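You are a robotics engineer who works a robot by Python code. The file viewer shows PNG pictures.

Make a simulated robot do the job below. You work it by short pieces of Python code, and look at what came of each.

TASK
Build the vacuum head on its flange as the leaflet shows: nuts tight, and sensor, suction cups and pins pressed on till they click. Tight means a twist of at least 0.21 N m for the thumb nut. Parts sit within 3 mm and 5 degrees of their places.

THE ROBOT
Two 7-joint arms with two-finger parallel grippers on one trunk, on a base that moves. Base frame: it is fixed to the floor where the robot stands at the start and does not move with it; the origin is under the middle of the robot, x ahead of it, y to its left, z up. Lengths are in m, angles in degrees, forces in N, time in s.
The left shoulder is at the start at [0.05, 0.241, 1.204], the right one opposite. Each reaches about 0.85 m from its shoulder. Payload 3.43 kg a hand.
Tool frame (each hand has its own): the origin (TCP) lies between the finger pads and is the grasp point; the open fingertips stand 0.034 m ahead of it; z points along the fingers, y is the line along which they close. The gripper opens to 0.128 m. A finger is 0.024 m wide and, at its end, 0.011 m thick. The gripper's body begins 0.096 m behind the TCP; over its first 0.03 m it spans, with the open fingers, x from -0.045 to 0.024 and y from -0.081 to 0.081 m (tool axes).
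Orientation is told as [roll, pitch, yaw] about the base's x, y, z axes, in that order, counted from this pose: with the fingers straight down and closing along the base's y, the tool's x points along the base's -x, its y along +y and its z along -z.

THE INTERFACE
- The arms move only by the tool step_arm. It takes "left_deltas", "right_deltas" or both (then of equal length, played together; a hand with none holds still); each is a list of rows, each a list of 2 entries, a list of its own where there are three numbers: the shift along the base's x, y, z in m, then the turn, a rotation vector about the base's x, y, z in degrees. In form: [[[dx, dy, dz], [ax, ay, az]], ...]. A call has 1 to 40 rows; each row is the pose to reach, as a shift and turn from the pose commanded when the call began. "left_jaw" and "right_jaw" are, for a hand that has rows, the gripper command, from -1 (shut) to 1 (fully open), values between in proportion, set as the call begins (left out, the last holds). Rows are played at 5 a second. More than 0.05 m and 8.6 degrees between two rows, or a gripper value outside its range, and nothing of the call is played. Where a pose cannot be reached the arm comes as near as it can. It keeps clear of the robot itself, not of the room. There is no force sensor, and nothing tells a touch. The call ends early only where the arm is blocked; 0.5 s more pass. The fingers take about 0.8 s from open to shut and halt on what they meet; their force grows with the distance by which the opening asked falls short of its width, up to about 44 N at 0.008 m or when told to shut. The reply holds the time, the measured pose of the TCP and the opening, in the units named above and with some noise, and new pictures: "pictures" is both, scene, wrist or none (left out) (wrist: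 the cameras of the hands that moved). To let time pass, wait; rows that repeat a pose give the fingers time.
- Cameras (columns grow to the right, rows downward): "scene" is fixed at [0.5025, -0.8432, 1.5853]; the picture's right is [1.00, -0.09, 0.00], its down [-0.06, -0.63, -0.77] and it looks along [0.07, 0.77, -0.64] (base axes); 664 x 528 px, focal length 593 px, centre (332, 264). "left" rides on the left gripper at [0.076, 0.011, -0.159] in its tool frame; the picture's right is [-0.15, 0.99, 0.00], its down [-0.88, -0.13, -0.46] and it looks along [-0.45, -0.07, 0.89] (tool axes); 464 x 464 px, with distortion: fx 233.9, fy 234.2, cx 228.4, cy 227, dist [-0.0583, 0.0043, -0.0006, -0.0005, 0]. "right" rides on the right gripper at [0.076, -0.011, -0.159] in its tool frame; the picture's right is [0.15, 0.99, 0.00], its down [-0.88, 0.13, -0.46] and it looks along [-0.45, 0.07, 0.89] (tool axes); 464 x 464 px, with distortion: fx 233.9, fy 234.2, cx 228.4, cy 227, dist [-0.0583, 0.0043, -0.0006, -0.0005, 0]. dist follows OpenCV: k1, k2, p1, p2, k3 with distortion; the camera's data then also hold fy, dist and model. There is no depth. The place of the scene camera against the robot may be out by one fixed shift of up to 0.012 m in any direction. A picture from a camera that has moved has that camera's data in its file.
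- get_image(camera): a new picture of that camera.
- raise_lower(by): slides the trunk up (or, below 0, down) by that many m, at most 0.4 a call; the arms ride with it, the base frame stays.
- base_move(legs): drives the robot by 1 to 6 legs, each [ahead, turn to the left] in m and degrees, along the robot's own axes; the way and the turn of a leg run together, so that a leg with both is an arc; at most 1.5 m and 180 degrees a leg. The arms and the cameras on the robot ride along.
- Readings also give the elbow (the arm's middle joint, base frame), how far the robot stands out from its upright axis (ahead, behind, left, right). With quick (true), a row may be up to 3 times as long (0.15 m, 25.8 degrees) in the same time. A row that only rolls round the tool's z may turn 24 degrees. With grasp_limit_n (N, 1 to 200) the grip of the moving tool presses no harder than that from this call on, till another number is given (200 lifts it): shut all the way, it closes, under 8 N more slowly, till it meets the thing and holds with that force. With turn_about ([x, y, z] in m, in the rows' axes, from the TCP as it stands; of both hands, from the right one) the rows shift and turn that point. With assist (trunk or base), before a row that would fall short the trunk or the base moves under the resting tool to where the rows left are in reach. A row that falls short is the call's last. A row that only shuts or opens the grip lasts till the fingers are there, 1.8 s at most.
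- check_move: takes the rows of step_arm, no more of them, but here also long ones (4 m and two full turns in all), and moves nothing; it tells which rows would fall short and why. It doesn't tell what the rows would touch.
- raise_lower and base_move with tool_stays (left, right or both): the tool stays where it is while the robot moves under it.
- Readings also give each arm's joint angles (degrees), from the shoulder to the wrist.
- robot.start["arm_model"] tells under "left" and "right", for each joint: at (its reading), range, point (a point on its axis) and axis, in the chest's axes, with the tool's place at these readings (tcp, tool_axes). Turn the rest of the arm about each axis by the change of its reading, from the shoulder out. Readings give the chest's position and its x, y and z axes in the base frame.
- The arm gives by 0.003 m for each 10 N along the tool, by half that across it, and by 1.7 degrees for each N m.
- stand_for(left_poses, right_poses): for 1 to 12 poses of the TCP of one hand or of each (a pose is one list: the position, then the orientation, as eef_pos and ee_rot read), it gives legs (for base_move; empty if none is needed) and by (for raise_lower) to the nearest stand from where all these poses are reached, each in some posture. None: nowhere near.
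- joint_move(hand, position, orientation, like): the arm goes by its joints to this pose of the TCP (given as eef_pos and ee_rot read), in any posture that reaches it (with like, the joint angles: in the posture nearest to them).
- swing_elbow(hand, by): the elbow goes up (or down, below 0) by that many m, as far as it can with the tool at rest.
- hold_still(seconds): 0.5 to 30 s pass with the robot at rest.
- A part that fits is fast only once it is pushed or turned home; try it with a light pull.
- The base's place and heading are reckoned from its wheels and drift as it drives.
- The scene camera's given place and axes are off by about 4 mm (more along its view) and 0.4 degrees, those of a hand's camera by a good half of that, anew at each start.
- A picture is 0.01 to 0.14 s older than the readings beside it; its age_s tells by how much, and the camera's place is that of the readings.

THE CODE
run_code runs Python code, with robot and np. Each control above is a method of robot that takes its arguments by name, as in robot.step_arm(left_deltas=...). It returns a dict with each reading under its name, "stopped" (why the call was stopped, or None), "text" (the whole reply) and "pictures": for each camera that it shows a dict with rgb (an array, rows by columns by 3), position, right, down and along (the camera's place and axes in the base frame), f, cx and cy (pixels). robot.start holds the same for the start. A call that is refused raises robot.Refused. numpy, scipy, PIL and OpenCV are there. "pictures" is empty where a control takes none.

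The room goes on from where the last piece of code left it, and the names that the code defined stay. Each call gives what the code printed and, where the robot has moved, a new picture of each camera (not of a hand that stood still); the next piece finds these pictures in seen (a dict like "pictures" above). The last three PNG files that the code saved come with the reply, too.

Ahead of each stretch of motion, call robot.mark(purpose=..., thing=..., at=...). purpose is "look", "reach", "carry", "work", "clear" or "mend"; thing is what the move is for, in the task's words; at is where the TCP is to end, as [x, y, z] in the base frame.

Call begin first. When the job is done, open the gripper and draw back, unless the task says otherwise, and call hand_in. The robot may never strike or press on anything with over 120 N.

Request:
begin()

```text
The code runs in /workdir/runs/start0.
time: 0.0
left_eef_pos: [0.3551, 0.1126, 1.164]
left_ee_rot: [-0.1, -0.1, 0.1]
left_gripper_width: 0.1281
left_joint angles: [118.0, 33.9, -84.5, 109.5, 119.5, -101.2, 79.7]
left_elbow: [0.2867, 0.3994, 1.3306]
right_eef_pos: [0.3182, -0.5126, 1.0963]
right_ee_rot: [0.0, 0.0, 0.0]
right_gripper_width: 0.1281
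right_joint angles: [97.5, -6.3, 72.9, 105.2, 77.7, 105.1, 78.4]
right_elbow: [0.3554, -0.2261, 1.2514]
trunk travel left (down, up): [-0.375, 0.026]
robot x, y, heading: [-0.0009, -0.0022, -0.2]
stands out: [0.415, 0.28, 0.457, 0.593]
chest position: [-0.0004, -0.0003, 1.2044]
chest axes: [[1.0, 0.0, 0.0], [0.0, 1.0, 0.0], [0.0, 0.0, 1.0]]
at 0 s; pictures: scene, right, left
```

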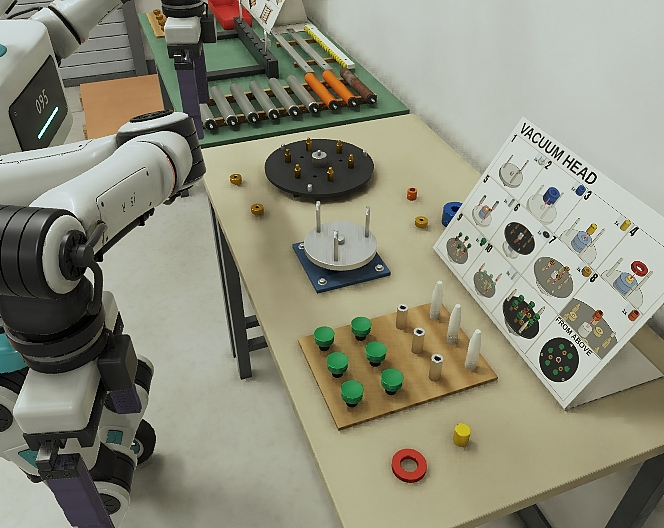

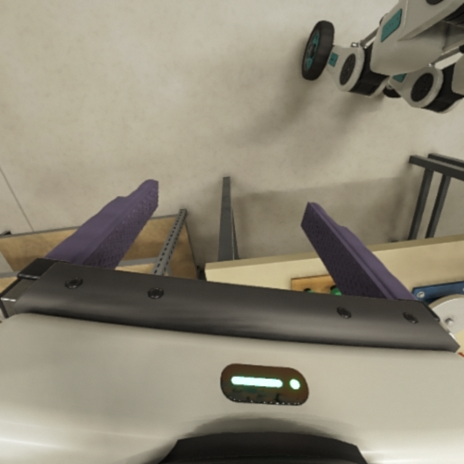

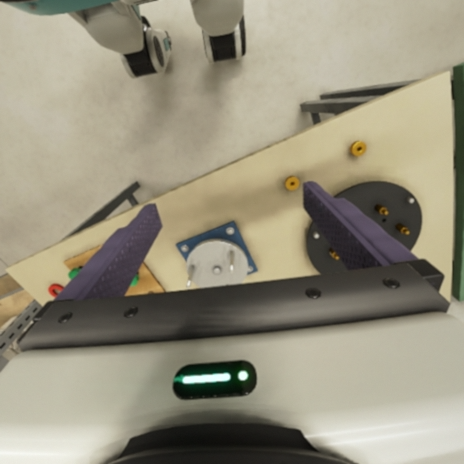

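```python
from PIL import Image
import cv2, json
print(robot.start.keys())
print(json.dumps(robot.start['arm_model'], default=lambda o: np.asarray(o).tolist()))
P=robot.start['pictures']
for k,v in P.items():
    print(k,{a:(b if a!='rgb' else b.shape) for a,b in v.items()})
im=P['scene']['rgb']
Image.fromarray(im[105:420,420:664]).resize((244*4,315*4),Image.LANCZOS).save('leaf.png')
Image.fromarray(im[120:310,200:480]).resize((280*4,190*4),Image.LANCZOS).save('a.png')
Image.fromarray(im[260:500,280:520]).resize((240*4,240*4),Image.LANCZOS).save('b.png')
```

```text
dict_keys(['stopped', 'text', 'time', 'left_eef_pos', 'left_ee_rot', 'left_gripper_width', 'left_joint angles', 'left_elbow', 'right_eef_pos', 'right_ee_rot', 'right_gripper_width', 'right_joint angles', 'right_elbow', 'trunk travel left (down, up)', 'robot x, y, heading', 'stands out', 'chest position', 'chest axes', 'pictures', 'arm_model'])
{"left": {"at": [117.99, 33.9, -84.52, 109.55, 119.51, -101.18, 79.74], "range": [[-66.0, 170.0], [-23.0, 147.0], [-147.0, 147.0], [2.0, 144.0], [-164.0, 164.0], [-115.0, 115.0], [-172.0, 172.0]], "point": [[0.05, 0.1768, 0.0], [0.05, 0.2412, 0.0], [0.1182, 0.293, 0.0362], [0.2861, 0.3975, 0.1277], [0.3196, 0.3098, 0.156], [0.3552, 0.1129, 0.1957], [0.3552, 0.1129, 0.1407]], "axis": [[0.0, -1.0, 0.0], [-0.4694, 0.0, 0.883], [-0.7329, -0.5577, -0.3896], [0.5143, -0.0793, -0.8539], [-0.1744, 0.9652, -0.1947], [-0.9841, -0.1777, 0.0007], [0.0005, 0.001, 1.0]], "slides": [false, false, false, false, false, false, false], "tcp": [0.3551, 0.1127, -0.0403], "tool_axes": [[-1.0, 0.0005, 0.0005], [0.0005, 1.0, -0.001], [-0.0005, -0.001, -1.0]]}, "right": {"at": [97.52, -6.34, 72.91, 105.22, 77.7, 105.09, 78.35], "range": [[-66.0, 170.0], [-23.0, 147.0], [-147.0, 147.0], [2.0, 144.0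], [-164.0, 164.0], [-115.0, 115.0], [-172.0, 172.0]], "point": [[0.05, -0.1767, 0.0], [0.05, -0.2411, 0.0], [0.1416, -0.2309, 0.0121], [0.3568, -0.2259, 0.0464], [0.3574, -0.3195, 0.0755], [0.3177, -0.5124, 0.1286], [0.3177, -0.5125, 0.0736]], "axis": [[0.0, -1.0, 0.0], [0.1309, 0.0, -0.9914], [0.9853, 0.1105, 0.1301], [0.1573, -0.2921, -0.9434], [-0.1948, -0.9457, 0.2603], [0.9794, -0.2018, 0.0], [0.0, 0.0, -1.0]], "slides": [false, false, false, false, false, false, false], "tcp": [0.3177, -0.5125, -0.1074], "tool_axes": [[-1.0, -0.0001, 0.0], [-0.0001, 1.0, 0.0], [0.0, 0.0, -1.0]]}}
scene {'position': array([ 0.5025, -0.8432,  1.5853]), 'right': array([ 0.9958, -0.0912,  0.    ]), 'down': array([-0.0579, -0.6328, -0.7722]), 'along': array([ 0.0704,  0.7689, -0.6354]), 'f': 592.6, 'cx': 332.0, 'cy': 264.0, 'age_s': 0.016, 'rgb': (528, 664, 3)}
right {'position': array([ 0.2402, -0.5236,  1.2569]), 'right': array([-0.1468,  0.9892,  0.    ]), 'down': array([0.8801, 0.1306, 0.4564]), 'along': array([ 0.4514,  0.0671, -0.8898]), 'f': 233.9, 'cx': 228.4, 'cy': 227.0, 'fy': 234.2, 'dist': array([-0.0583,  0.0043, -0.0006, -0.0005,  0.    ]), 'model': 'radial', 'age_s': 0.025, 'rgb': (464, 464, 3)}
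left {'position': array([0.2785, 0.1236, 1.323 ]), 'right': array([ 0.1451,  0.9895, -0.0032]), 'down': array([ 0.8809, -0.1277,  0.4558]), 'along': array([ 0.4505, -0.069 , -0.8901]), 'f': 233.9, 'cx': 228.4, 'cy': 227.0, 'fy': 234.2, 'dist': array([-0.0583,  0.0043, -0.0006, -0.0005,  0.    ]), 'model': 'radial', 'age_s': 0.021, 'rgb': (464, 464, 3)}
at 0 s; pictures: leaf.png, a.png, b.png
```

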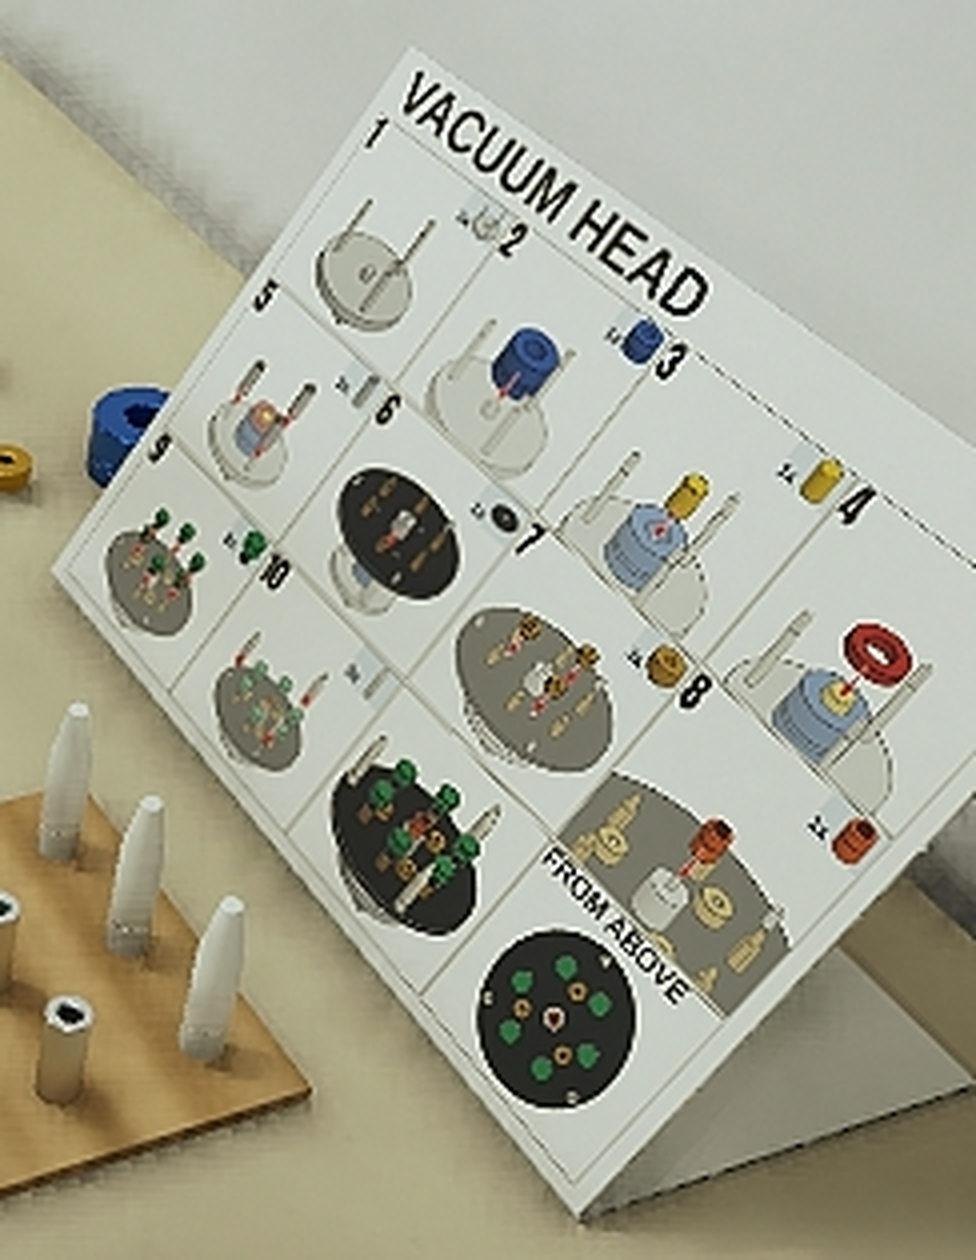

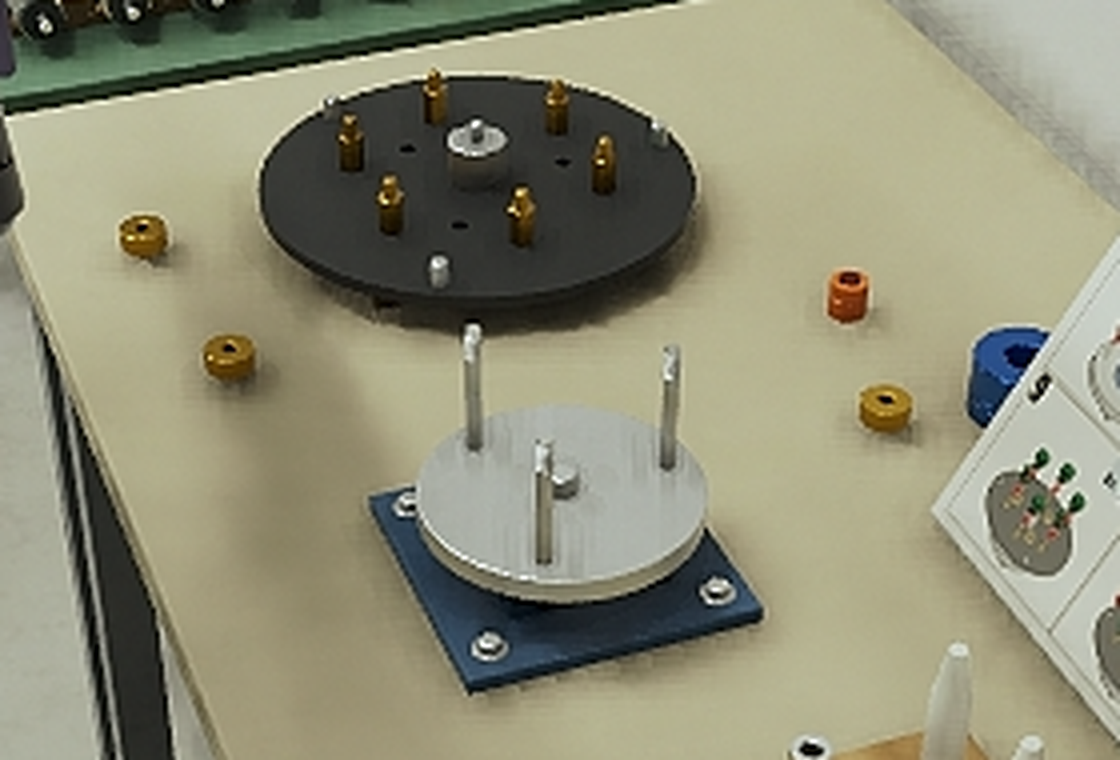

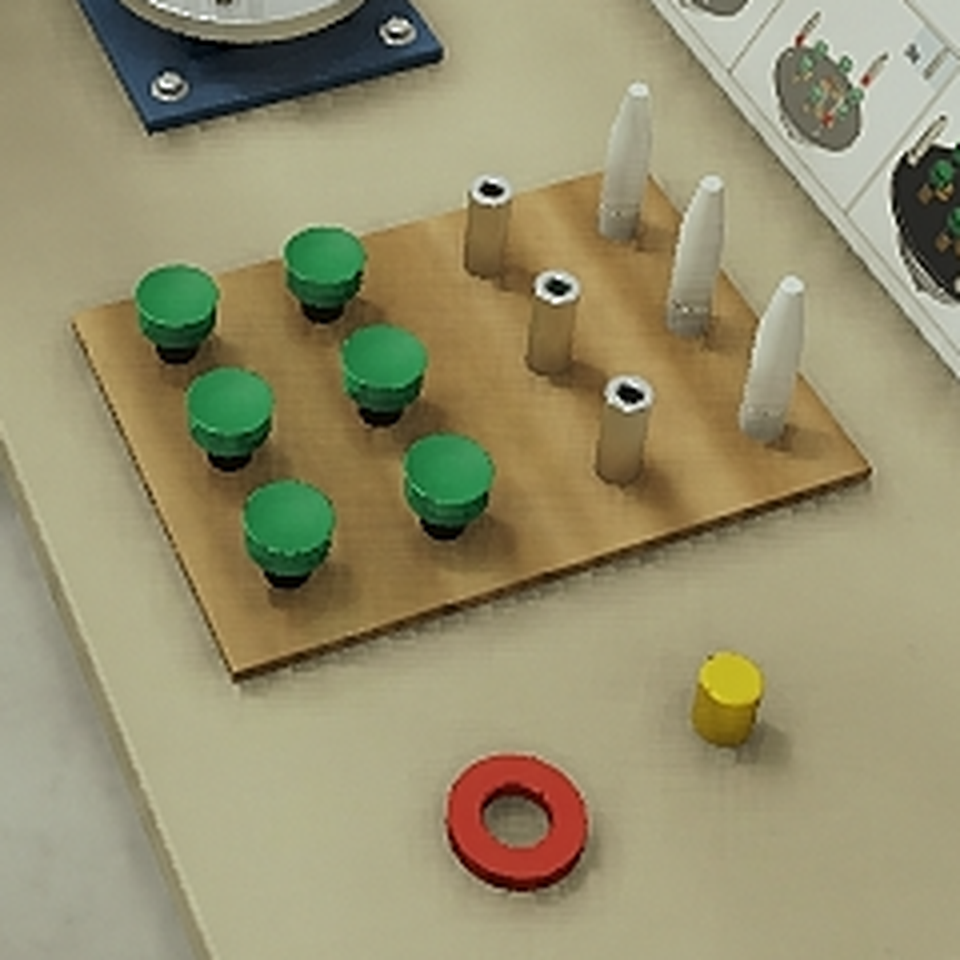

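```python
def avg(cam,n=12):
    a=[]
    for i in range(n):
        r=robot.get_image(camera=cam)
        p=r['pictures'][cam]
        a.append(p['rgb'].astype(np.float32))
    q=dict(p); q['rgb']=np.mean(a,0); q['std']=np.std(a,0).mean()
    return q,r
S,r=avg('scene',16)
print(S['std'], r['text'])
L0,r=avg('left',12)
R0,r=avg('right',6)
def u8(a): return np.clip(a,0,255).astype(np.uint8)
src=np.float32([[420+410/4,105+47/4],[420+52/4,105+570/4],[420+582/4,105+1218/4]])
# 4th corner estimate
tr=np.array([707,250.])
src=np.float32([src[0],tr,src[2],src[1]])
H=cv2.getPerspectiveTransform(src,np.float32([[20,20],[1420,20],[1420,1120],[20,1120]]))
w=cv2.warpPerspective(S['rgb'],H,(1440,1140),flags=cv2.INTER_CUBIC)
Image.fromarray(u8(w)).save('leaf.png')
Image.fromarray(u8(L0['rgb'][100:320,0:464])).resize((464*3,220*3),Image.LANCZOS).save('a.png')
```

```text
0.7252998 taken
at 0 s; pictures: leaf.png, a.png
```

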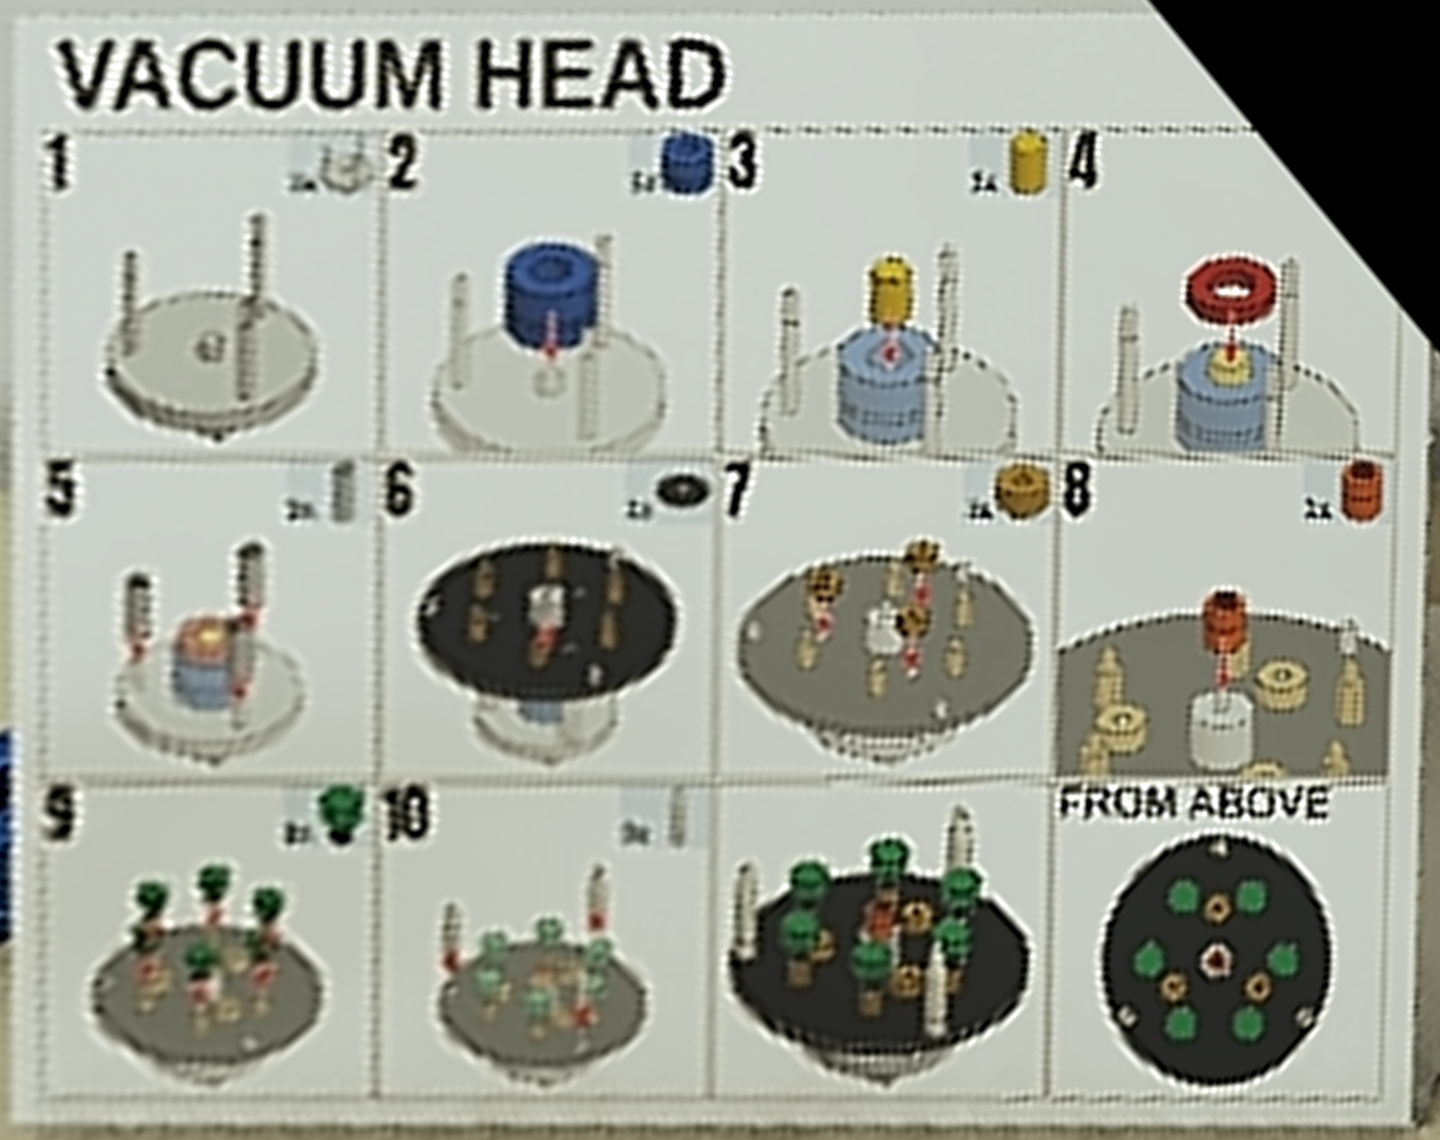

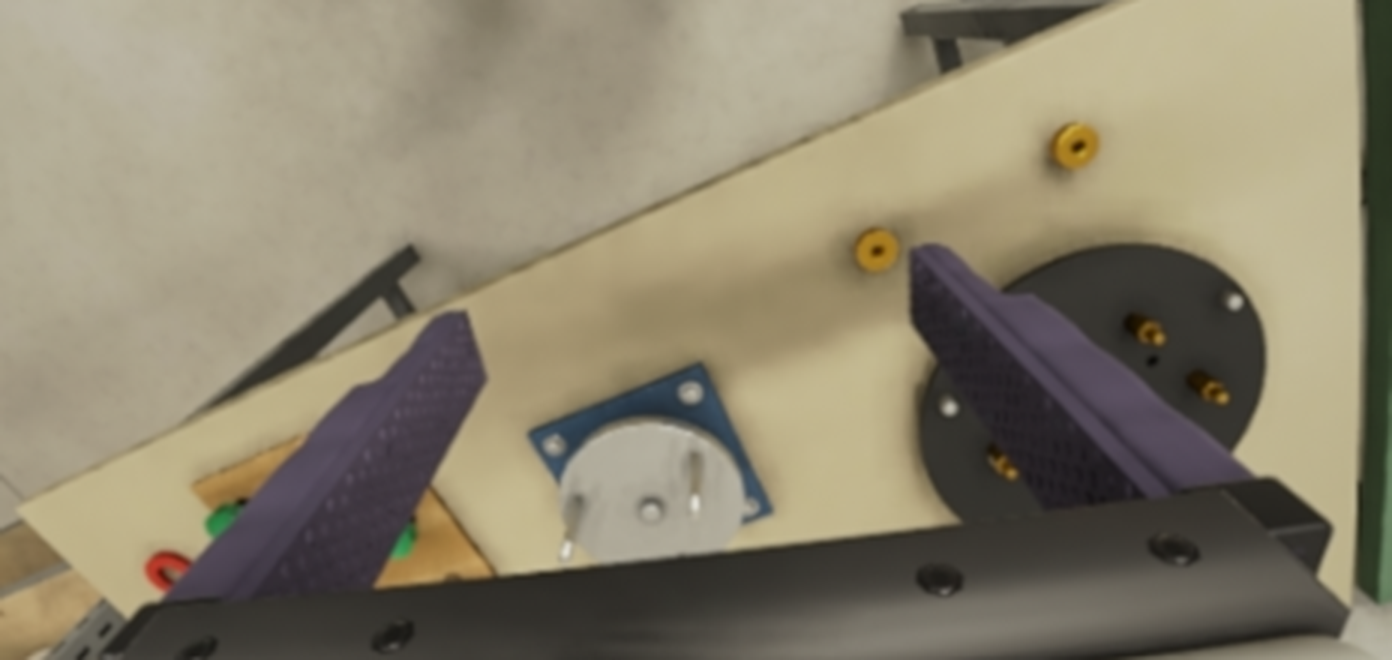

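```python
from scipy.spatial.transform import Rotation as Rot
from scipy.optimize import least_squares
def Kd(p):
    K=np.array([[p['f'],0,p['cx']],[0,p.get('fy',p['f']),p['cy']],[0,0,1.]])
    return K,np.array(p.get('dist',np.zeros(5)),float)
def Rc(p): return np.array([p['right'],p['down'],p['along']],float)
def ray(p,uv):
    K,d=Kd(p)
    n=cv2.undistortPointsIter(np.array([[uv]],float),K,d,None,None,(3,50,1e-9))[0,0]
    v=Rc(p).T@np.array([n[0],n[1],1]); return v/np.linalg.norm(v)
def proj(p,X):
    X=np.asarray(X,float); sh=X.shape
    K,d=Kd(p); c=(X.reshape(-1,3)-p['position'])@Rc(p).T
    x=c[:,0]/c[:,2]; y=c[:,1]/c[:,2]; r2=x*x+y*y
    k=1+d[0]*r2+d[1]*r2*r2+d[4]*r2**3
    xd=x*k+2*d[2]*x*y+d[3]*(r2+2*x*x); yd=y*k+d[2]*(r2+2*y*y)+2*d[3]*x*y
    return np.stack([K[0,0]*xd+K[0,2],K[1,1]*yd+K[1,2]],-1).reshape(sh[:-1]+(2,))
def onz(p,uv,z):
    v=ray(p,uv); o=np.array(p['position']); return o+v*(z-o[2])/v[2]
def tri(obs):
    A=np.zeros((3,3));b=np.zeros(3)
    for p,uv in obs:
        v=ray(p,uv);M=np.eye(3)-np.outer(v,v);A+=M;b+=M@p['position']
    X=np.linalg.solve(A,b)
    return X,[np.round(proj(p,X)-uv,1) for p,uv in obs]
np.set_printoptions(precision=4,suppress=True,linewidth=150)
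def sa(x,y): return (200+(x+.5)/4-.5,120+(y+.5)/4-.5)
def sb(x,y): return (280+(x+.5)/4-.5,260+(y+.5)/4-.5)
def la(x,y): return ((x+.5)/3-.5,100+(y+.5)/3-.5)
for n,a,b in [('nut1',sa(143,227),la(1078,147)),('nut2',sa(229,348),la(877,250)),('spig',sa(563,472),la(651,510)),('bolt',sa(488,642),la(554,443)),('bolt2',sa(407,500),la(691,392)),('corner',sa(470,683),la(529,434)),('corner2',sa(368,497),la(702,364)),('stud',sa(472,328),la(696,512)),('stud2',sa(543,443),la(566,555)),('peg',sa(439,260),la(949,407)),('peg2',sa(331,101),la(1235,302)),('tray',sb(234,676),la(192,487))]:
    print(n,*tri([(S,a),(L0,b)]))
```

```text
nut1 [0.3837 0.3614 0.8672] [array([-1.8,  1. ]), array([0.9, 2.2])]
nut2 [0.4342 0.2308 0.8674] [array([-1.9,  1.1]), array([0.9, 2.1])]
spig [0.5966 0.0513 0.9059] [array([-2. ,  1.7]), array([0.9, 2. ])]
bolt [ 0.5542 -0.0197  0.8641] [array([-2.4,  1.6]), array([0.9, 2.1])]
bolt2 [0.5236 0.0915 0.8646] [array([-1.7,  1.2]), array([0.8, 1.6])]
corner [ 0.5455 -0.0393  0.858 ] [array([-1.8,  1.2]), array([0.7, 1.5])]
corner2 [0.5044 0.1024 0.8596] [array([-1.7,  1.1]), array([0.8, 1.7])]
stud [0.5575 0.0897 0.9649] [array([-1.7,  1.6]), array([1. , 2.1])]
stud2 [ 0.5823 -0.0015  0.9628] [array([-1.9,  1.6]), array([0.9, 2. ])]
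peg [0.5513 0.2757 0.8872] [array([-1.6,  1.5]), array([1.1, 2. ])]
peg2 [0.4983 0.4762 0.8818] [array([-0.9,  0.9]), array([0.9, 1.3])]
tray [ 0.5556 -0.3367  0.8568] [array([-1.5,  0.8]), array([0.5, 0.8])]
at 0 s; pictures: none, as the robot has not moved
```

```python
zt=0.851
items={'nut1':(sa(143,227),.014),'nut2':(sa(229,348),.014),'nut3':(sa(885,400),.014),'sensor':(sa(848,277),.022),'blue':(sa(1025,355),.04),
'plate_c':(sa(476,140),.05),'flange':(sa(563,472),.05),'red':(sb(517,815),.008),'yellow':(sb(730,677),.028),
'cupA':(sb(177,295),.04),'cupB':(sb(230,398),.04),'cupC':(sb(289,511),.04),'cupD':(sb(324,254),.04),'cupE':(sb(384,355),.04),'cupF':(sb(449,464),.04),
'sp1':(sb(490,189),.05),'sp2':(sb(557,286),.05),'sp3':(sb(629,393),.05),'pin1':(sb(620,228),.006),'pin2':(sb(689,324),.006),'pin3':(sb(763,430),.006),
'leafBL':((420+52/4,105+570/4),0),'leafBR':((420+582/4,105+1218/4),0),'tabFL':((199,150),0),'tabFR':((343,527),0),'tabBL':((412,114),0)}
for k,(uv,h) in items.items():
    X=onz(S,uv,zt+h); print(k,X, 'mm/px',round(1000*np.dot(X-S['position'],S['along'])/S['f'],2))
print(robot.start['text'])
```

```text
nut1 [0.3872 0.3692 0.865 ] mm/px 2.33
nut2 [0.438  0.2382 0.865 ] mm/px 2.17
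nut3 [0.782  0.1577 0.865 ] mm/px 2.1
sensor [0.7828 0.2658 0.873 ] mm/px 2.24
blue [0.8528 0.1549 0.891 ] mm/px 2.08
plate_c [0.5839 0.3893 0.901 ] mm/px 2.34
flange [0.6016 0.0628 0.901 ] mm/px 1.92
red [ 0.6486 -0.4017  0.859 ] mm/px 1.37
yellow [ 0.7292 -0.3674  0.879 ] mm/px 1.4
cupA [ 0.5503 -0.1773  0.891 ] mm/px 1.61
cupB [ 0.5662 -0.2338  0.891 ] mm/px 1.54
cupC [ 0.5825 -0.2902  0.891 ] mm/px 1.47
cupD [ 0.6124 -0.1597  0.891 ] mm/px 1.64
cupE [ 0.6287 -0.2171  0.891 ] mm/px 1.57
cupF [ 0.6449 -0.2737  0.891 ] mm/px 1.5
sp1 [ 0.6847 -0.1381  0.901 ] mm/px 1.67
sp2 [ 0.7011 -0.1958  0.901 ] mm/px 1.6
sp3 [ 0.7169 -0.2539  0.901 ] mm/px 1.52
pin1 [ 0.7484 -0.1222  0.857 ] mm/px 1.75
pin2 [ 0.7644 -0.1809  0.857 ] mm/px 1.67
pin3 [ 0.7796 -0.2401  0.857 ] mm/px 1.6
leafBL [0.7916 0.079  0.851 ] mm/px 2.02
leafBR [ 0.9017 -0.3291  0.851 ] mm/px 1.5
tabFL [0.2884 0.531  0.851 ] mm/px 2.54
tabFR [ 0.5499 -0.4781  0.851 ] mm/px 1.27
tabBL [0.8688 0.687  0.851 ] mm/px 2.82
time: 0.0
left_eef_pos: [0.3551, 0.1126, 1.164]
left_ee_rot: [-0.1, -0.1, 0.1]
left_gripper_width: 0.1281
left_joint angles: [118.0, 33.9, -84.5, 109.5, 119.5, -101.2, 79.7]
left_elbow: [0.2867, 0.3994, 1.3306]
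right_eef_pos: [0.3182, -0.5126, 1.0963]
right_ee_rot: [0.0, 0.0, 0.0]
right_gripper_width: 0.1281
right_joint angles: [97.5, -6.3, 72.9, 105.2, 77.7, 105.1, 78.4]
right_elbow: [0.3554, -0.2261, 1.2514]
trunk travel left (down, up): [-0.375, 0.026]
robot x, y, heading: [-0.0009, -0.0022, -0.2]
stands out: [0.415, 0.28, 0.457, 0.593]
chest position: [-0.0004, -0.0003, 1.2044]
chest axes: [[1.0, 0.0, 0.0], [0.0, 1.0, 0.0], [0.0, 0.0, 1.0]]
at 0 s; pictures: none, as the robot has not moved
```

```python
Image.fromarray(u8(S['rgb'][:, :300])).resize((300*3,528*3),Image.LANCZOS).save('a.png')
Image.fromarray(u8(L0['rgb'][0:200,0:464])).resize((464*3,200*3),Image.LANCZOS).save('b.png')
Image.fromarray(u8(R0['rgb'][0:330,130:464])).resize((334*3,330*3),Image.LANCZOS).save('c.png')
r=robot.stand_for(left_poses=[[0.853,0.155,0.89,0,0,0],[0.6,0.055,0.93,0,0,0],[0.387,0.369,0.88,0,0,0],[0.584,0.389,0.92,0,0,0]],right_poses=[[0.78,-0.24,0.9,0,0,0],[0.6,0.055,0.93,0,0,0],[0.649,-0.4,0.88,0,0,0]])
print(r)
```

```text
{'stopped': None, 'text': 'legs: None\nby: None', 'legs': None, 'by': None, 'pictures': {}}
at 0 s; pictures: scene, a.png, b.png, c.png
```

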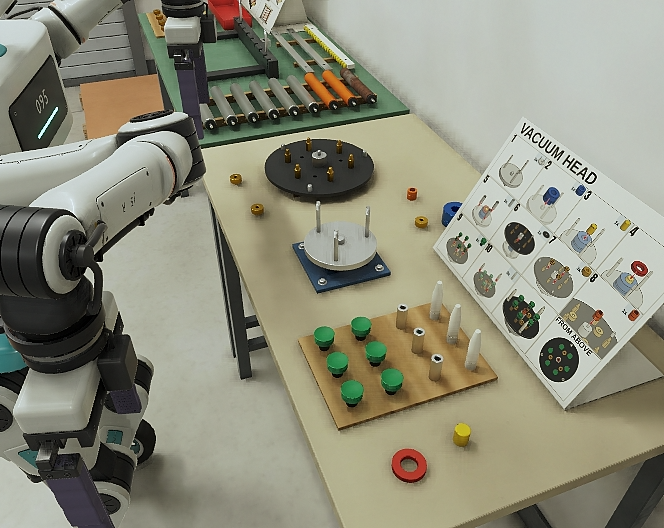

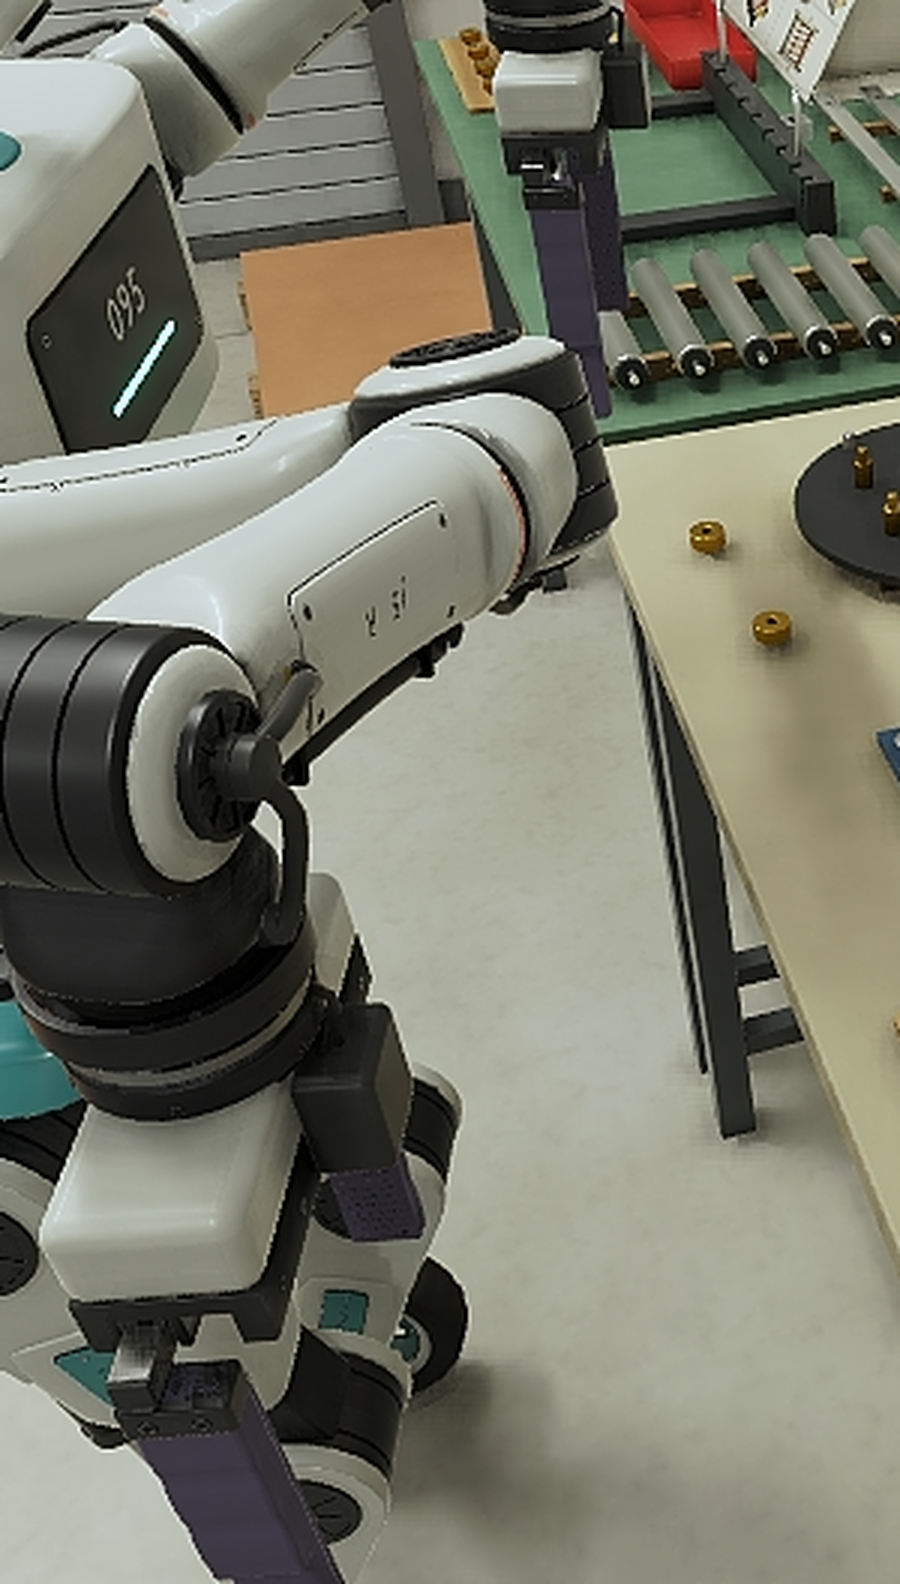

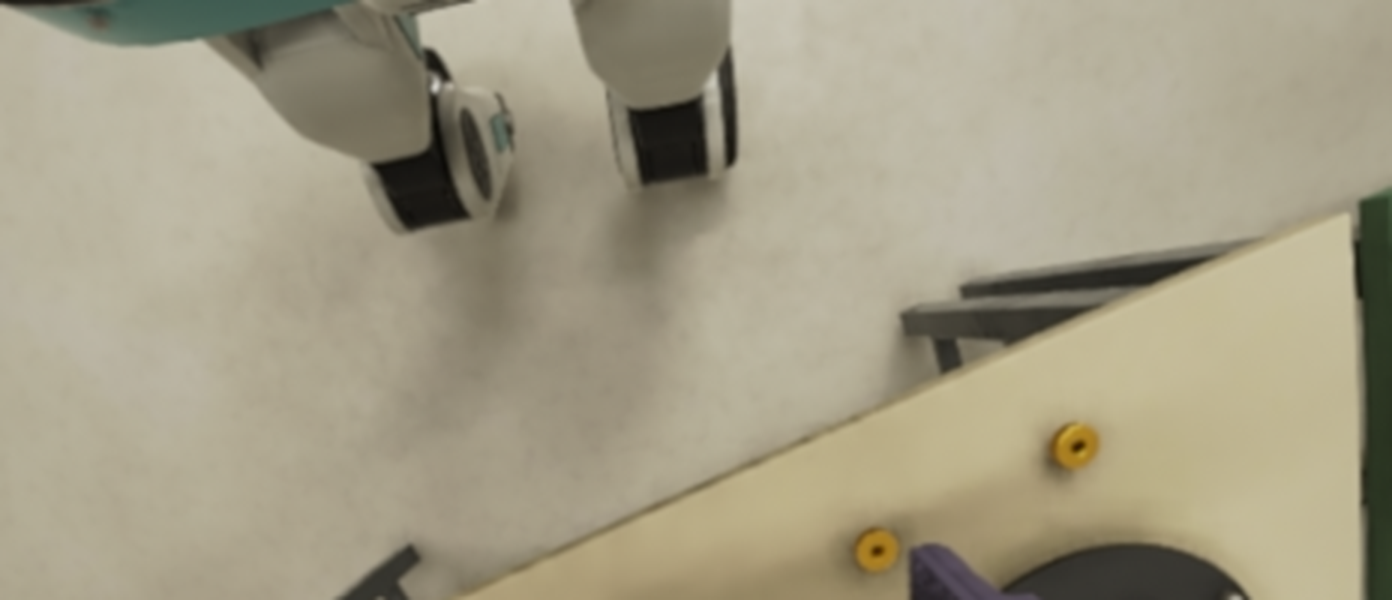

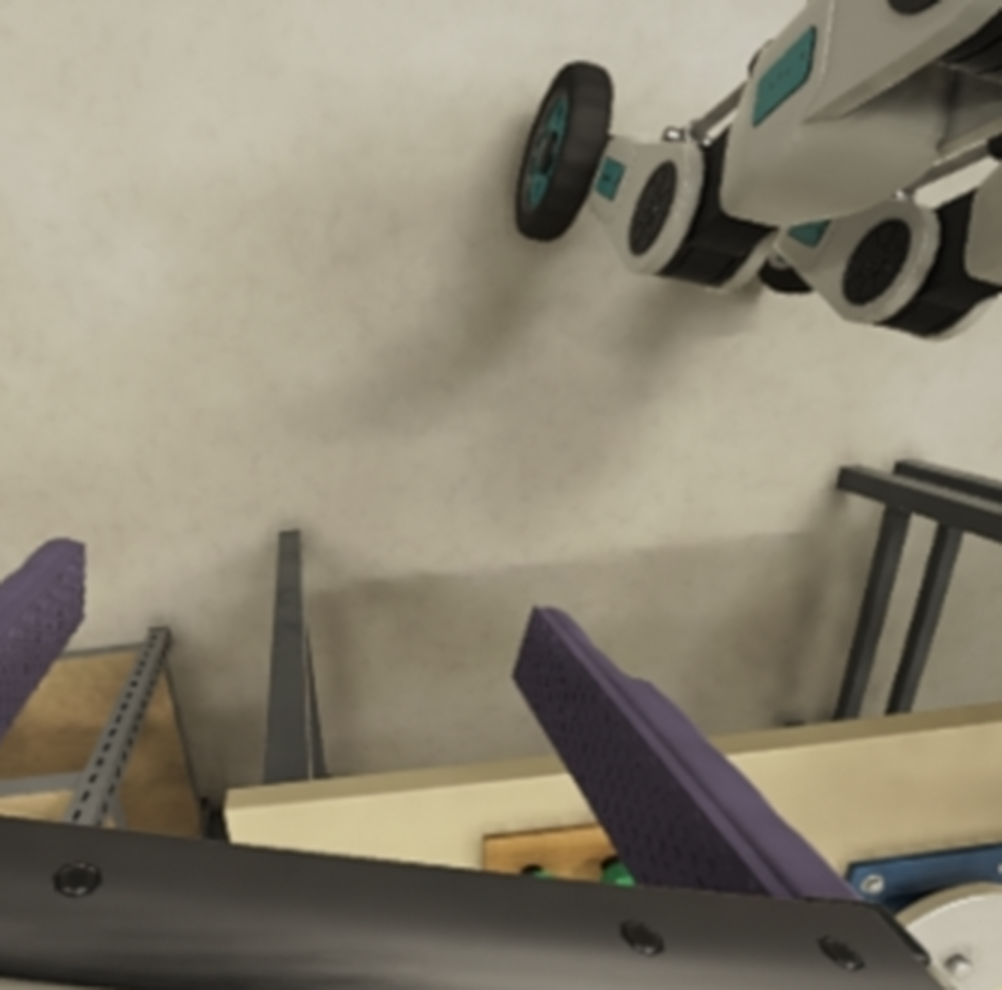

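```python
for i in range(4):
    r=robot.get_image(camera='left'); p=r['pictures']['left']
    print(list(r.keys()),p['position'],p['right'],p['along'],p['age_s'])
for i in range(3):
    r=robot.get_image(camera='right'); p=r['pictures']['right']
    print(p['position'],p['right'],p['along'],p['age_s'])
AM=robot.start['arm_model']
def fk(hand,q,full=False):
    m=AM[hand]; R=np.eye(3); t=np.zeros(3); pts=[]
    for i in range(7):
        ax=np.array(m['axis'][i]); ax=ax/np.linalg.norm(ax); pt=np.array(m['point'][i])
        pts.append(R@pt+t)
        Ri=Rot.from_rotvec(ax*np.radians(q[i]-m['at'][i])).as_matrix()
        t=R@(pt-Ri@pt)+t; R=R@Ri
    P=R@np.array(m['tcp'])+t; T=R@np.array(m['tool_axes']).T
    return (P,T,np.array(pts)) if full else (P,T)
for h in AM:
    pt=np.array(AM[h]['point']); print(h,np.linalg.norm(pt[3]-pt[1]),np.linalg.norm(pt[5]-pt[3]))
    q=np.array(AM[h]['at']);
    for e in (2,10,20,30,60,90,120,144):
        q[3]=e; _,_,pp=fk(h,q,True); print(e,round(np.linalg.norm(pp[5]-pp[1]),3),end='; ')
    print()
print('knee',tri([(L0,la(420,220-300)),(R0,(130+700/3,280/3))]))
print('chest',onz(S,(72,120),1.1))
print([m for m in dir(robot) if not m.startswith('_')])
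```

```text
['stopped', 'text', 'taken', 'pictures'] [0.2785 0.1236 1.323 ] [ 0.1451  0.9895 -0.0032] [ 0.4505 -0.069  -0.8901] 0.021
['stopped', 'text', 'taken', 'pictures'] [0.2785 0.1236 1.323 ] [ 0.1451  0.9895 -0.0032] [ 0.4505 -0.069  -0.8901] 0.021
['stopped', 'text', 'taken', 'pictures'] [0.2785 0.1236 1.323 ] [ 0.1451  0.9895 -0.0032] [ 0.4505 -0.069  -0.8901] 0.021
['stopped', 'text', 'taken', 'pictures'] [0.2785 0.1236 1.323 ] [ 0.1451  0.9895 -0.0032] [ 0.4505 -0.069  -0.8901] 0.021
[ 0.2402 -0.5236  1.2569] [-0.1468  0.9892  0.    ] [ 0.4514  0.0671 -0.8898] 0.025
[ 0.2402 -0.5236  1.2569] [-0.1468  0.9892  0.    ] [ 0.4514  0.0671 -0.8898] 0.025
[ 0.2402 -0.5236  1.2569] [-0.1468  0.9892  0.    ] [ 0.4514  0.0671 -0.8898] 0.025
left 0.31061260438044047 0.3006592257024554
2 0.611; 10 0.611; 20 0.608; 30 0.6; 60 0.548; 90 0.46; 120 0.34; 144 0.227; 
right 0.31066097276613297 0.30061254132188164
2 0.611; 10 0.611; 20 0.608; 30 0.6; 60 0.548; 90 0.46; 120 0.34; 144 0.227; 
knee (array([ 0.1347, -0.1352,  0.4848]), [array([-0.1, -0.2]), array([-0. ,  0.2])])
chest [0.1205 0.2002 1.1   ]
['Refused', 'start']
at 0 s; pictures: none, as the robot has not moved
```

```python
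R0T=np.diag([-1.,1,-1])
def RT(rpy): return Rot.from_euler('xyz',rpy,degrees=True).as_matrix()@R0T
def rpy_of(T): return Rot.from_matrix(T@R0T.T).as_euler('xyz',degrees=True)
for z in (0.7,0.8,0.85,0.9): print(z,onz(L0,(46,15),z),onz(L0,(5,2),z))
st=robot.start
def chk(hand,poses,cur=None):
    cur=cur or st
    p0=np.array(cur[hand+'_eef_pos']);T0=RT(cur[hand+'_ee_rot'])
    rows=[[list(np.array(p)-p0),list(Rot.from_matrix(RT(e)@T0.T).as_rotvec(degrees=True))] for p,e in poses]
    return robot.check_move(**{hand+'_deltas':rows})['text']
for d in (0.14,0.16,0.18,0.21):
    o=np.array([d,0,0]); print('=== d',d)
    for n,p,e in [('blue',[0.847,0.145,0.9],[0,0,0]),('blue20',[0.847,0.145,0.9],[0,-20,0]),('nut3',[0.777,0.147,0.887],[0,0,0]),('sensor',[0.778,0.255,0.89],[0,0,0]),('nut1',[0.382,0.36,0.887],[0,0,0]),('nut2',[0.433,0.23,0.887],[0,0,0])]:
        p=np.array(p)-o
        print(n,chk('left',[(p+[0,0,0.1],e),(p,e)]).replace('\n',' | '))
```

```text
0.7 [ 0.0255 -0.242   0.7   ] [-0.0171 -0.3247  0.7   ]
0.8 [ 0.0661 -0.1833  0.8   ] [ 0.0304 -0.2527  0.8   ]
0.85 [ 0.0864 -0.154   0.85  ] [ 0.0541 -0.2167  0.85  ]
0.9 [ 0.1067 -0.1246  0.9   ] [ 0.0778 -0.1808  0.9   ]
=== d 0.14
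blue left hand would fall short: row 1, 2 (row 1: the arm is stretched; short by 0.064 m and 0.0 degrees; no clear posture reaches the last pose from here; it does with the base 0.2 m ahead and 0.0 to the left; it does with the tool turned by [0.0, -30.0, 0.0] degrees about the base axes; with assist the robot looks for a place from which the rows are in reach)
blue20 every row is in reach
nut3 every row is in reach
sensor every row is in reach
nut1 every row is in reach
nut2 every row is in reach
=== d 0.16
blue left hand would fall short: row 1, 2 (row 1: the arm is stretched; short by 0.041 m and 0.0 degrees; no clear posture reaches the last pose from here; it does with the base 0.1 m ahead and 0.0 to the left; it does with the tool turned by [0.0, -30.0, 0.0] degrees about the base axes; with assist the robot looks for a place from which the rows are in reach)
blue20 every row is in reach
nut3 every row is in reach
sensor every row is in reach
nut1 left hand would fall short: row 1, 2 (row 1: joint 4 at its end (1 is at the shoulder); short by 0.092 m and 0.0 degrees; the last pose is in reach with the trunk moved by -0.2 m; with assist the robot looks for a place from which the rows are in reach)
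nut2 every row is in reach
=== d 0.18
blue left hand would fall short: row 1, 2 (row 1: joint 4 at its end (1 is at the shoulder); short by 0.017 m and 0.0 degrees; no clear posture reaches the last pose from here; it does with the base 0.1 m ahead and 0.0 to the left; it does with the tool turned by [0.0, -30.0, 0.0] degrees about the base axes; with assist the robot looks for a place from which the rows are in reach)
blue20 every row is in reach
nut3 every row is in reach
sensor every row is in reach
nut1 left hand would fall short: row 1, 2 (row 1: joint 4 at its end (1 is at the shoulder); short by 0.122 m and 0.0 degrees; the last pose is in reach with the trunk moved by -0.2 m; with assist the robot looks for a place from which the rows are in reach)
nut2 left hand would fall short: row 1, 2 (row 1: joint 4 at its end (1 is at the shoulder); short by 0.036 m and 0.0 degrees; the last pose is in reach with the trunk moved by -0.2 m; with assist the robot looks for a place from which the rows are in reach)
=== d 0.21
blue every row is in reach
blue20 every row is in reach
nut3 every row is in reach
sensor every row is in reach
nut1 left hand would fall short: row 1, 2 (row 1: joint 4 at its end (1 is at the shoulder); short by 0.156 m and 0.0 degrees; the last pose is in reach with the trunk moved by -0.25 m; with assist the robot looks for a place from which the rows are in reach)
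nut2 left hand would fall short: row 1, 2 (row 1: joint 4 at its end (1 is at the shoulder); short by 0.071 m and 0.0 degrees; the last pose is in reach with the trunk moved by -0.25 m; with assist the robot looks for a place from which the rows are in reach)
at 0 s; pictures: scene
```

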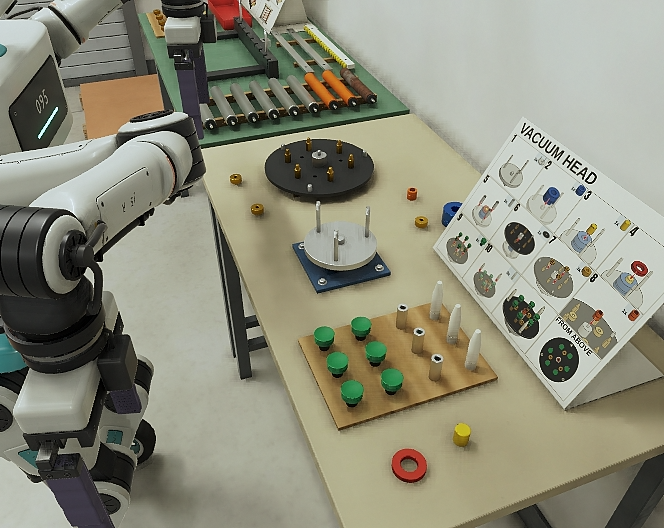

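```python
robot.mark(purpose="reach",thing="blue body of the vacuum head (drive up to the bench)",at=[0.506,0.151,1.164])
r=robot.base_move(legs=[[0.12,0],[0.045,6]])
print(r['text']); cur=r
L1,_=avg('left',6); R1,_=avg('right',6)
Image.fromarray(u8(L1['rgb'][0:330])).resize((464*3,330*3),Image.LANCZOS).save('a.png')
Image.fromarray(u8(R1['rgb'][0:330])).resize((464*3,330*3),Image.LANCZOS).save('b.png')
for p in (L1,R1): print(p['position'],p['right'],p['along'],p['age_s'])
```

```text
time: 2.2
left_eef_pos: [0.5087, 0.1485, 1.1646]
left_ee_rot: [0.0, 0.1, 5.9]
left_gripper_width: 0.1281
left_joint angles: [118.0, 33.8, -84.5, 109.4, 119.5, -101.2, 79.7]
left_elbow: [0.4114, 0.4248, 1.3318]
right_eef_pos: [0.5352, -0.477, 1.0965]
right_ee_rot: [-0.1, -0.1, 5.9]
right_gripper_width: 0.1281
right_joint angles: [97.5, -6.3, 72.9, 105.2, 77.7, 105.1, 78.4]
right_elbow: [0.5477, -0.188, 1.2499]
trunk travel left (down, up): [-0.375, 0.026]
robot x, y, heading: [0.1668, 0.0032, 5.9]
stands out: [0.414, 0.28, 0.456, 0.594]
chest position: [0.1657, 0.0015, 1.2042]
chest axes: [[0.9947, 0.1027, 0.0004], [-0.1027, 0.9947, 0.0002], [-0.0003, -0.0002, 1.0]]
[0.4309 0.1531 1.3237] [ 0.0444  0.999  -0.0002] [ 0.454  -0.0204 -0.8908] 0.026
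[ 0.4594 -0.4967  1.2559] [-0.2472  0.969  -0.0007] [ 0.4423  0.1122 -0.8898] 0.03
at 2 s; pictures: scene, right, left, a.png, b.png
```

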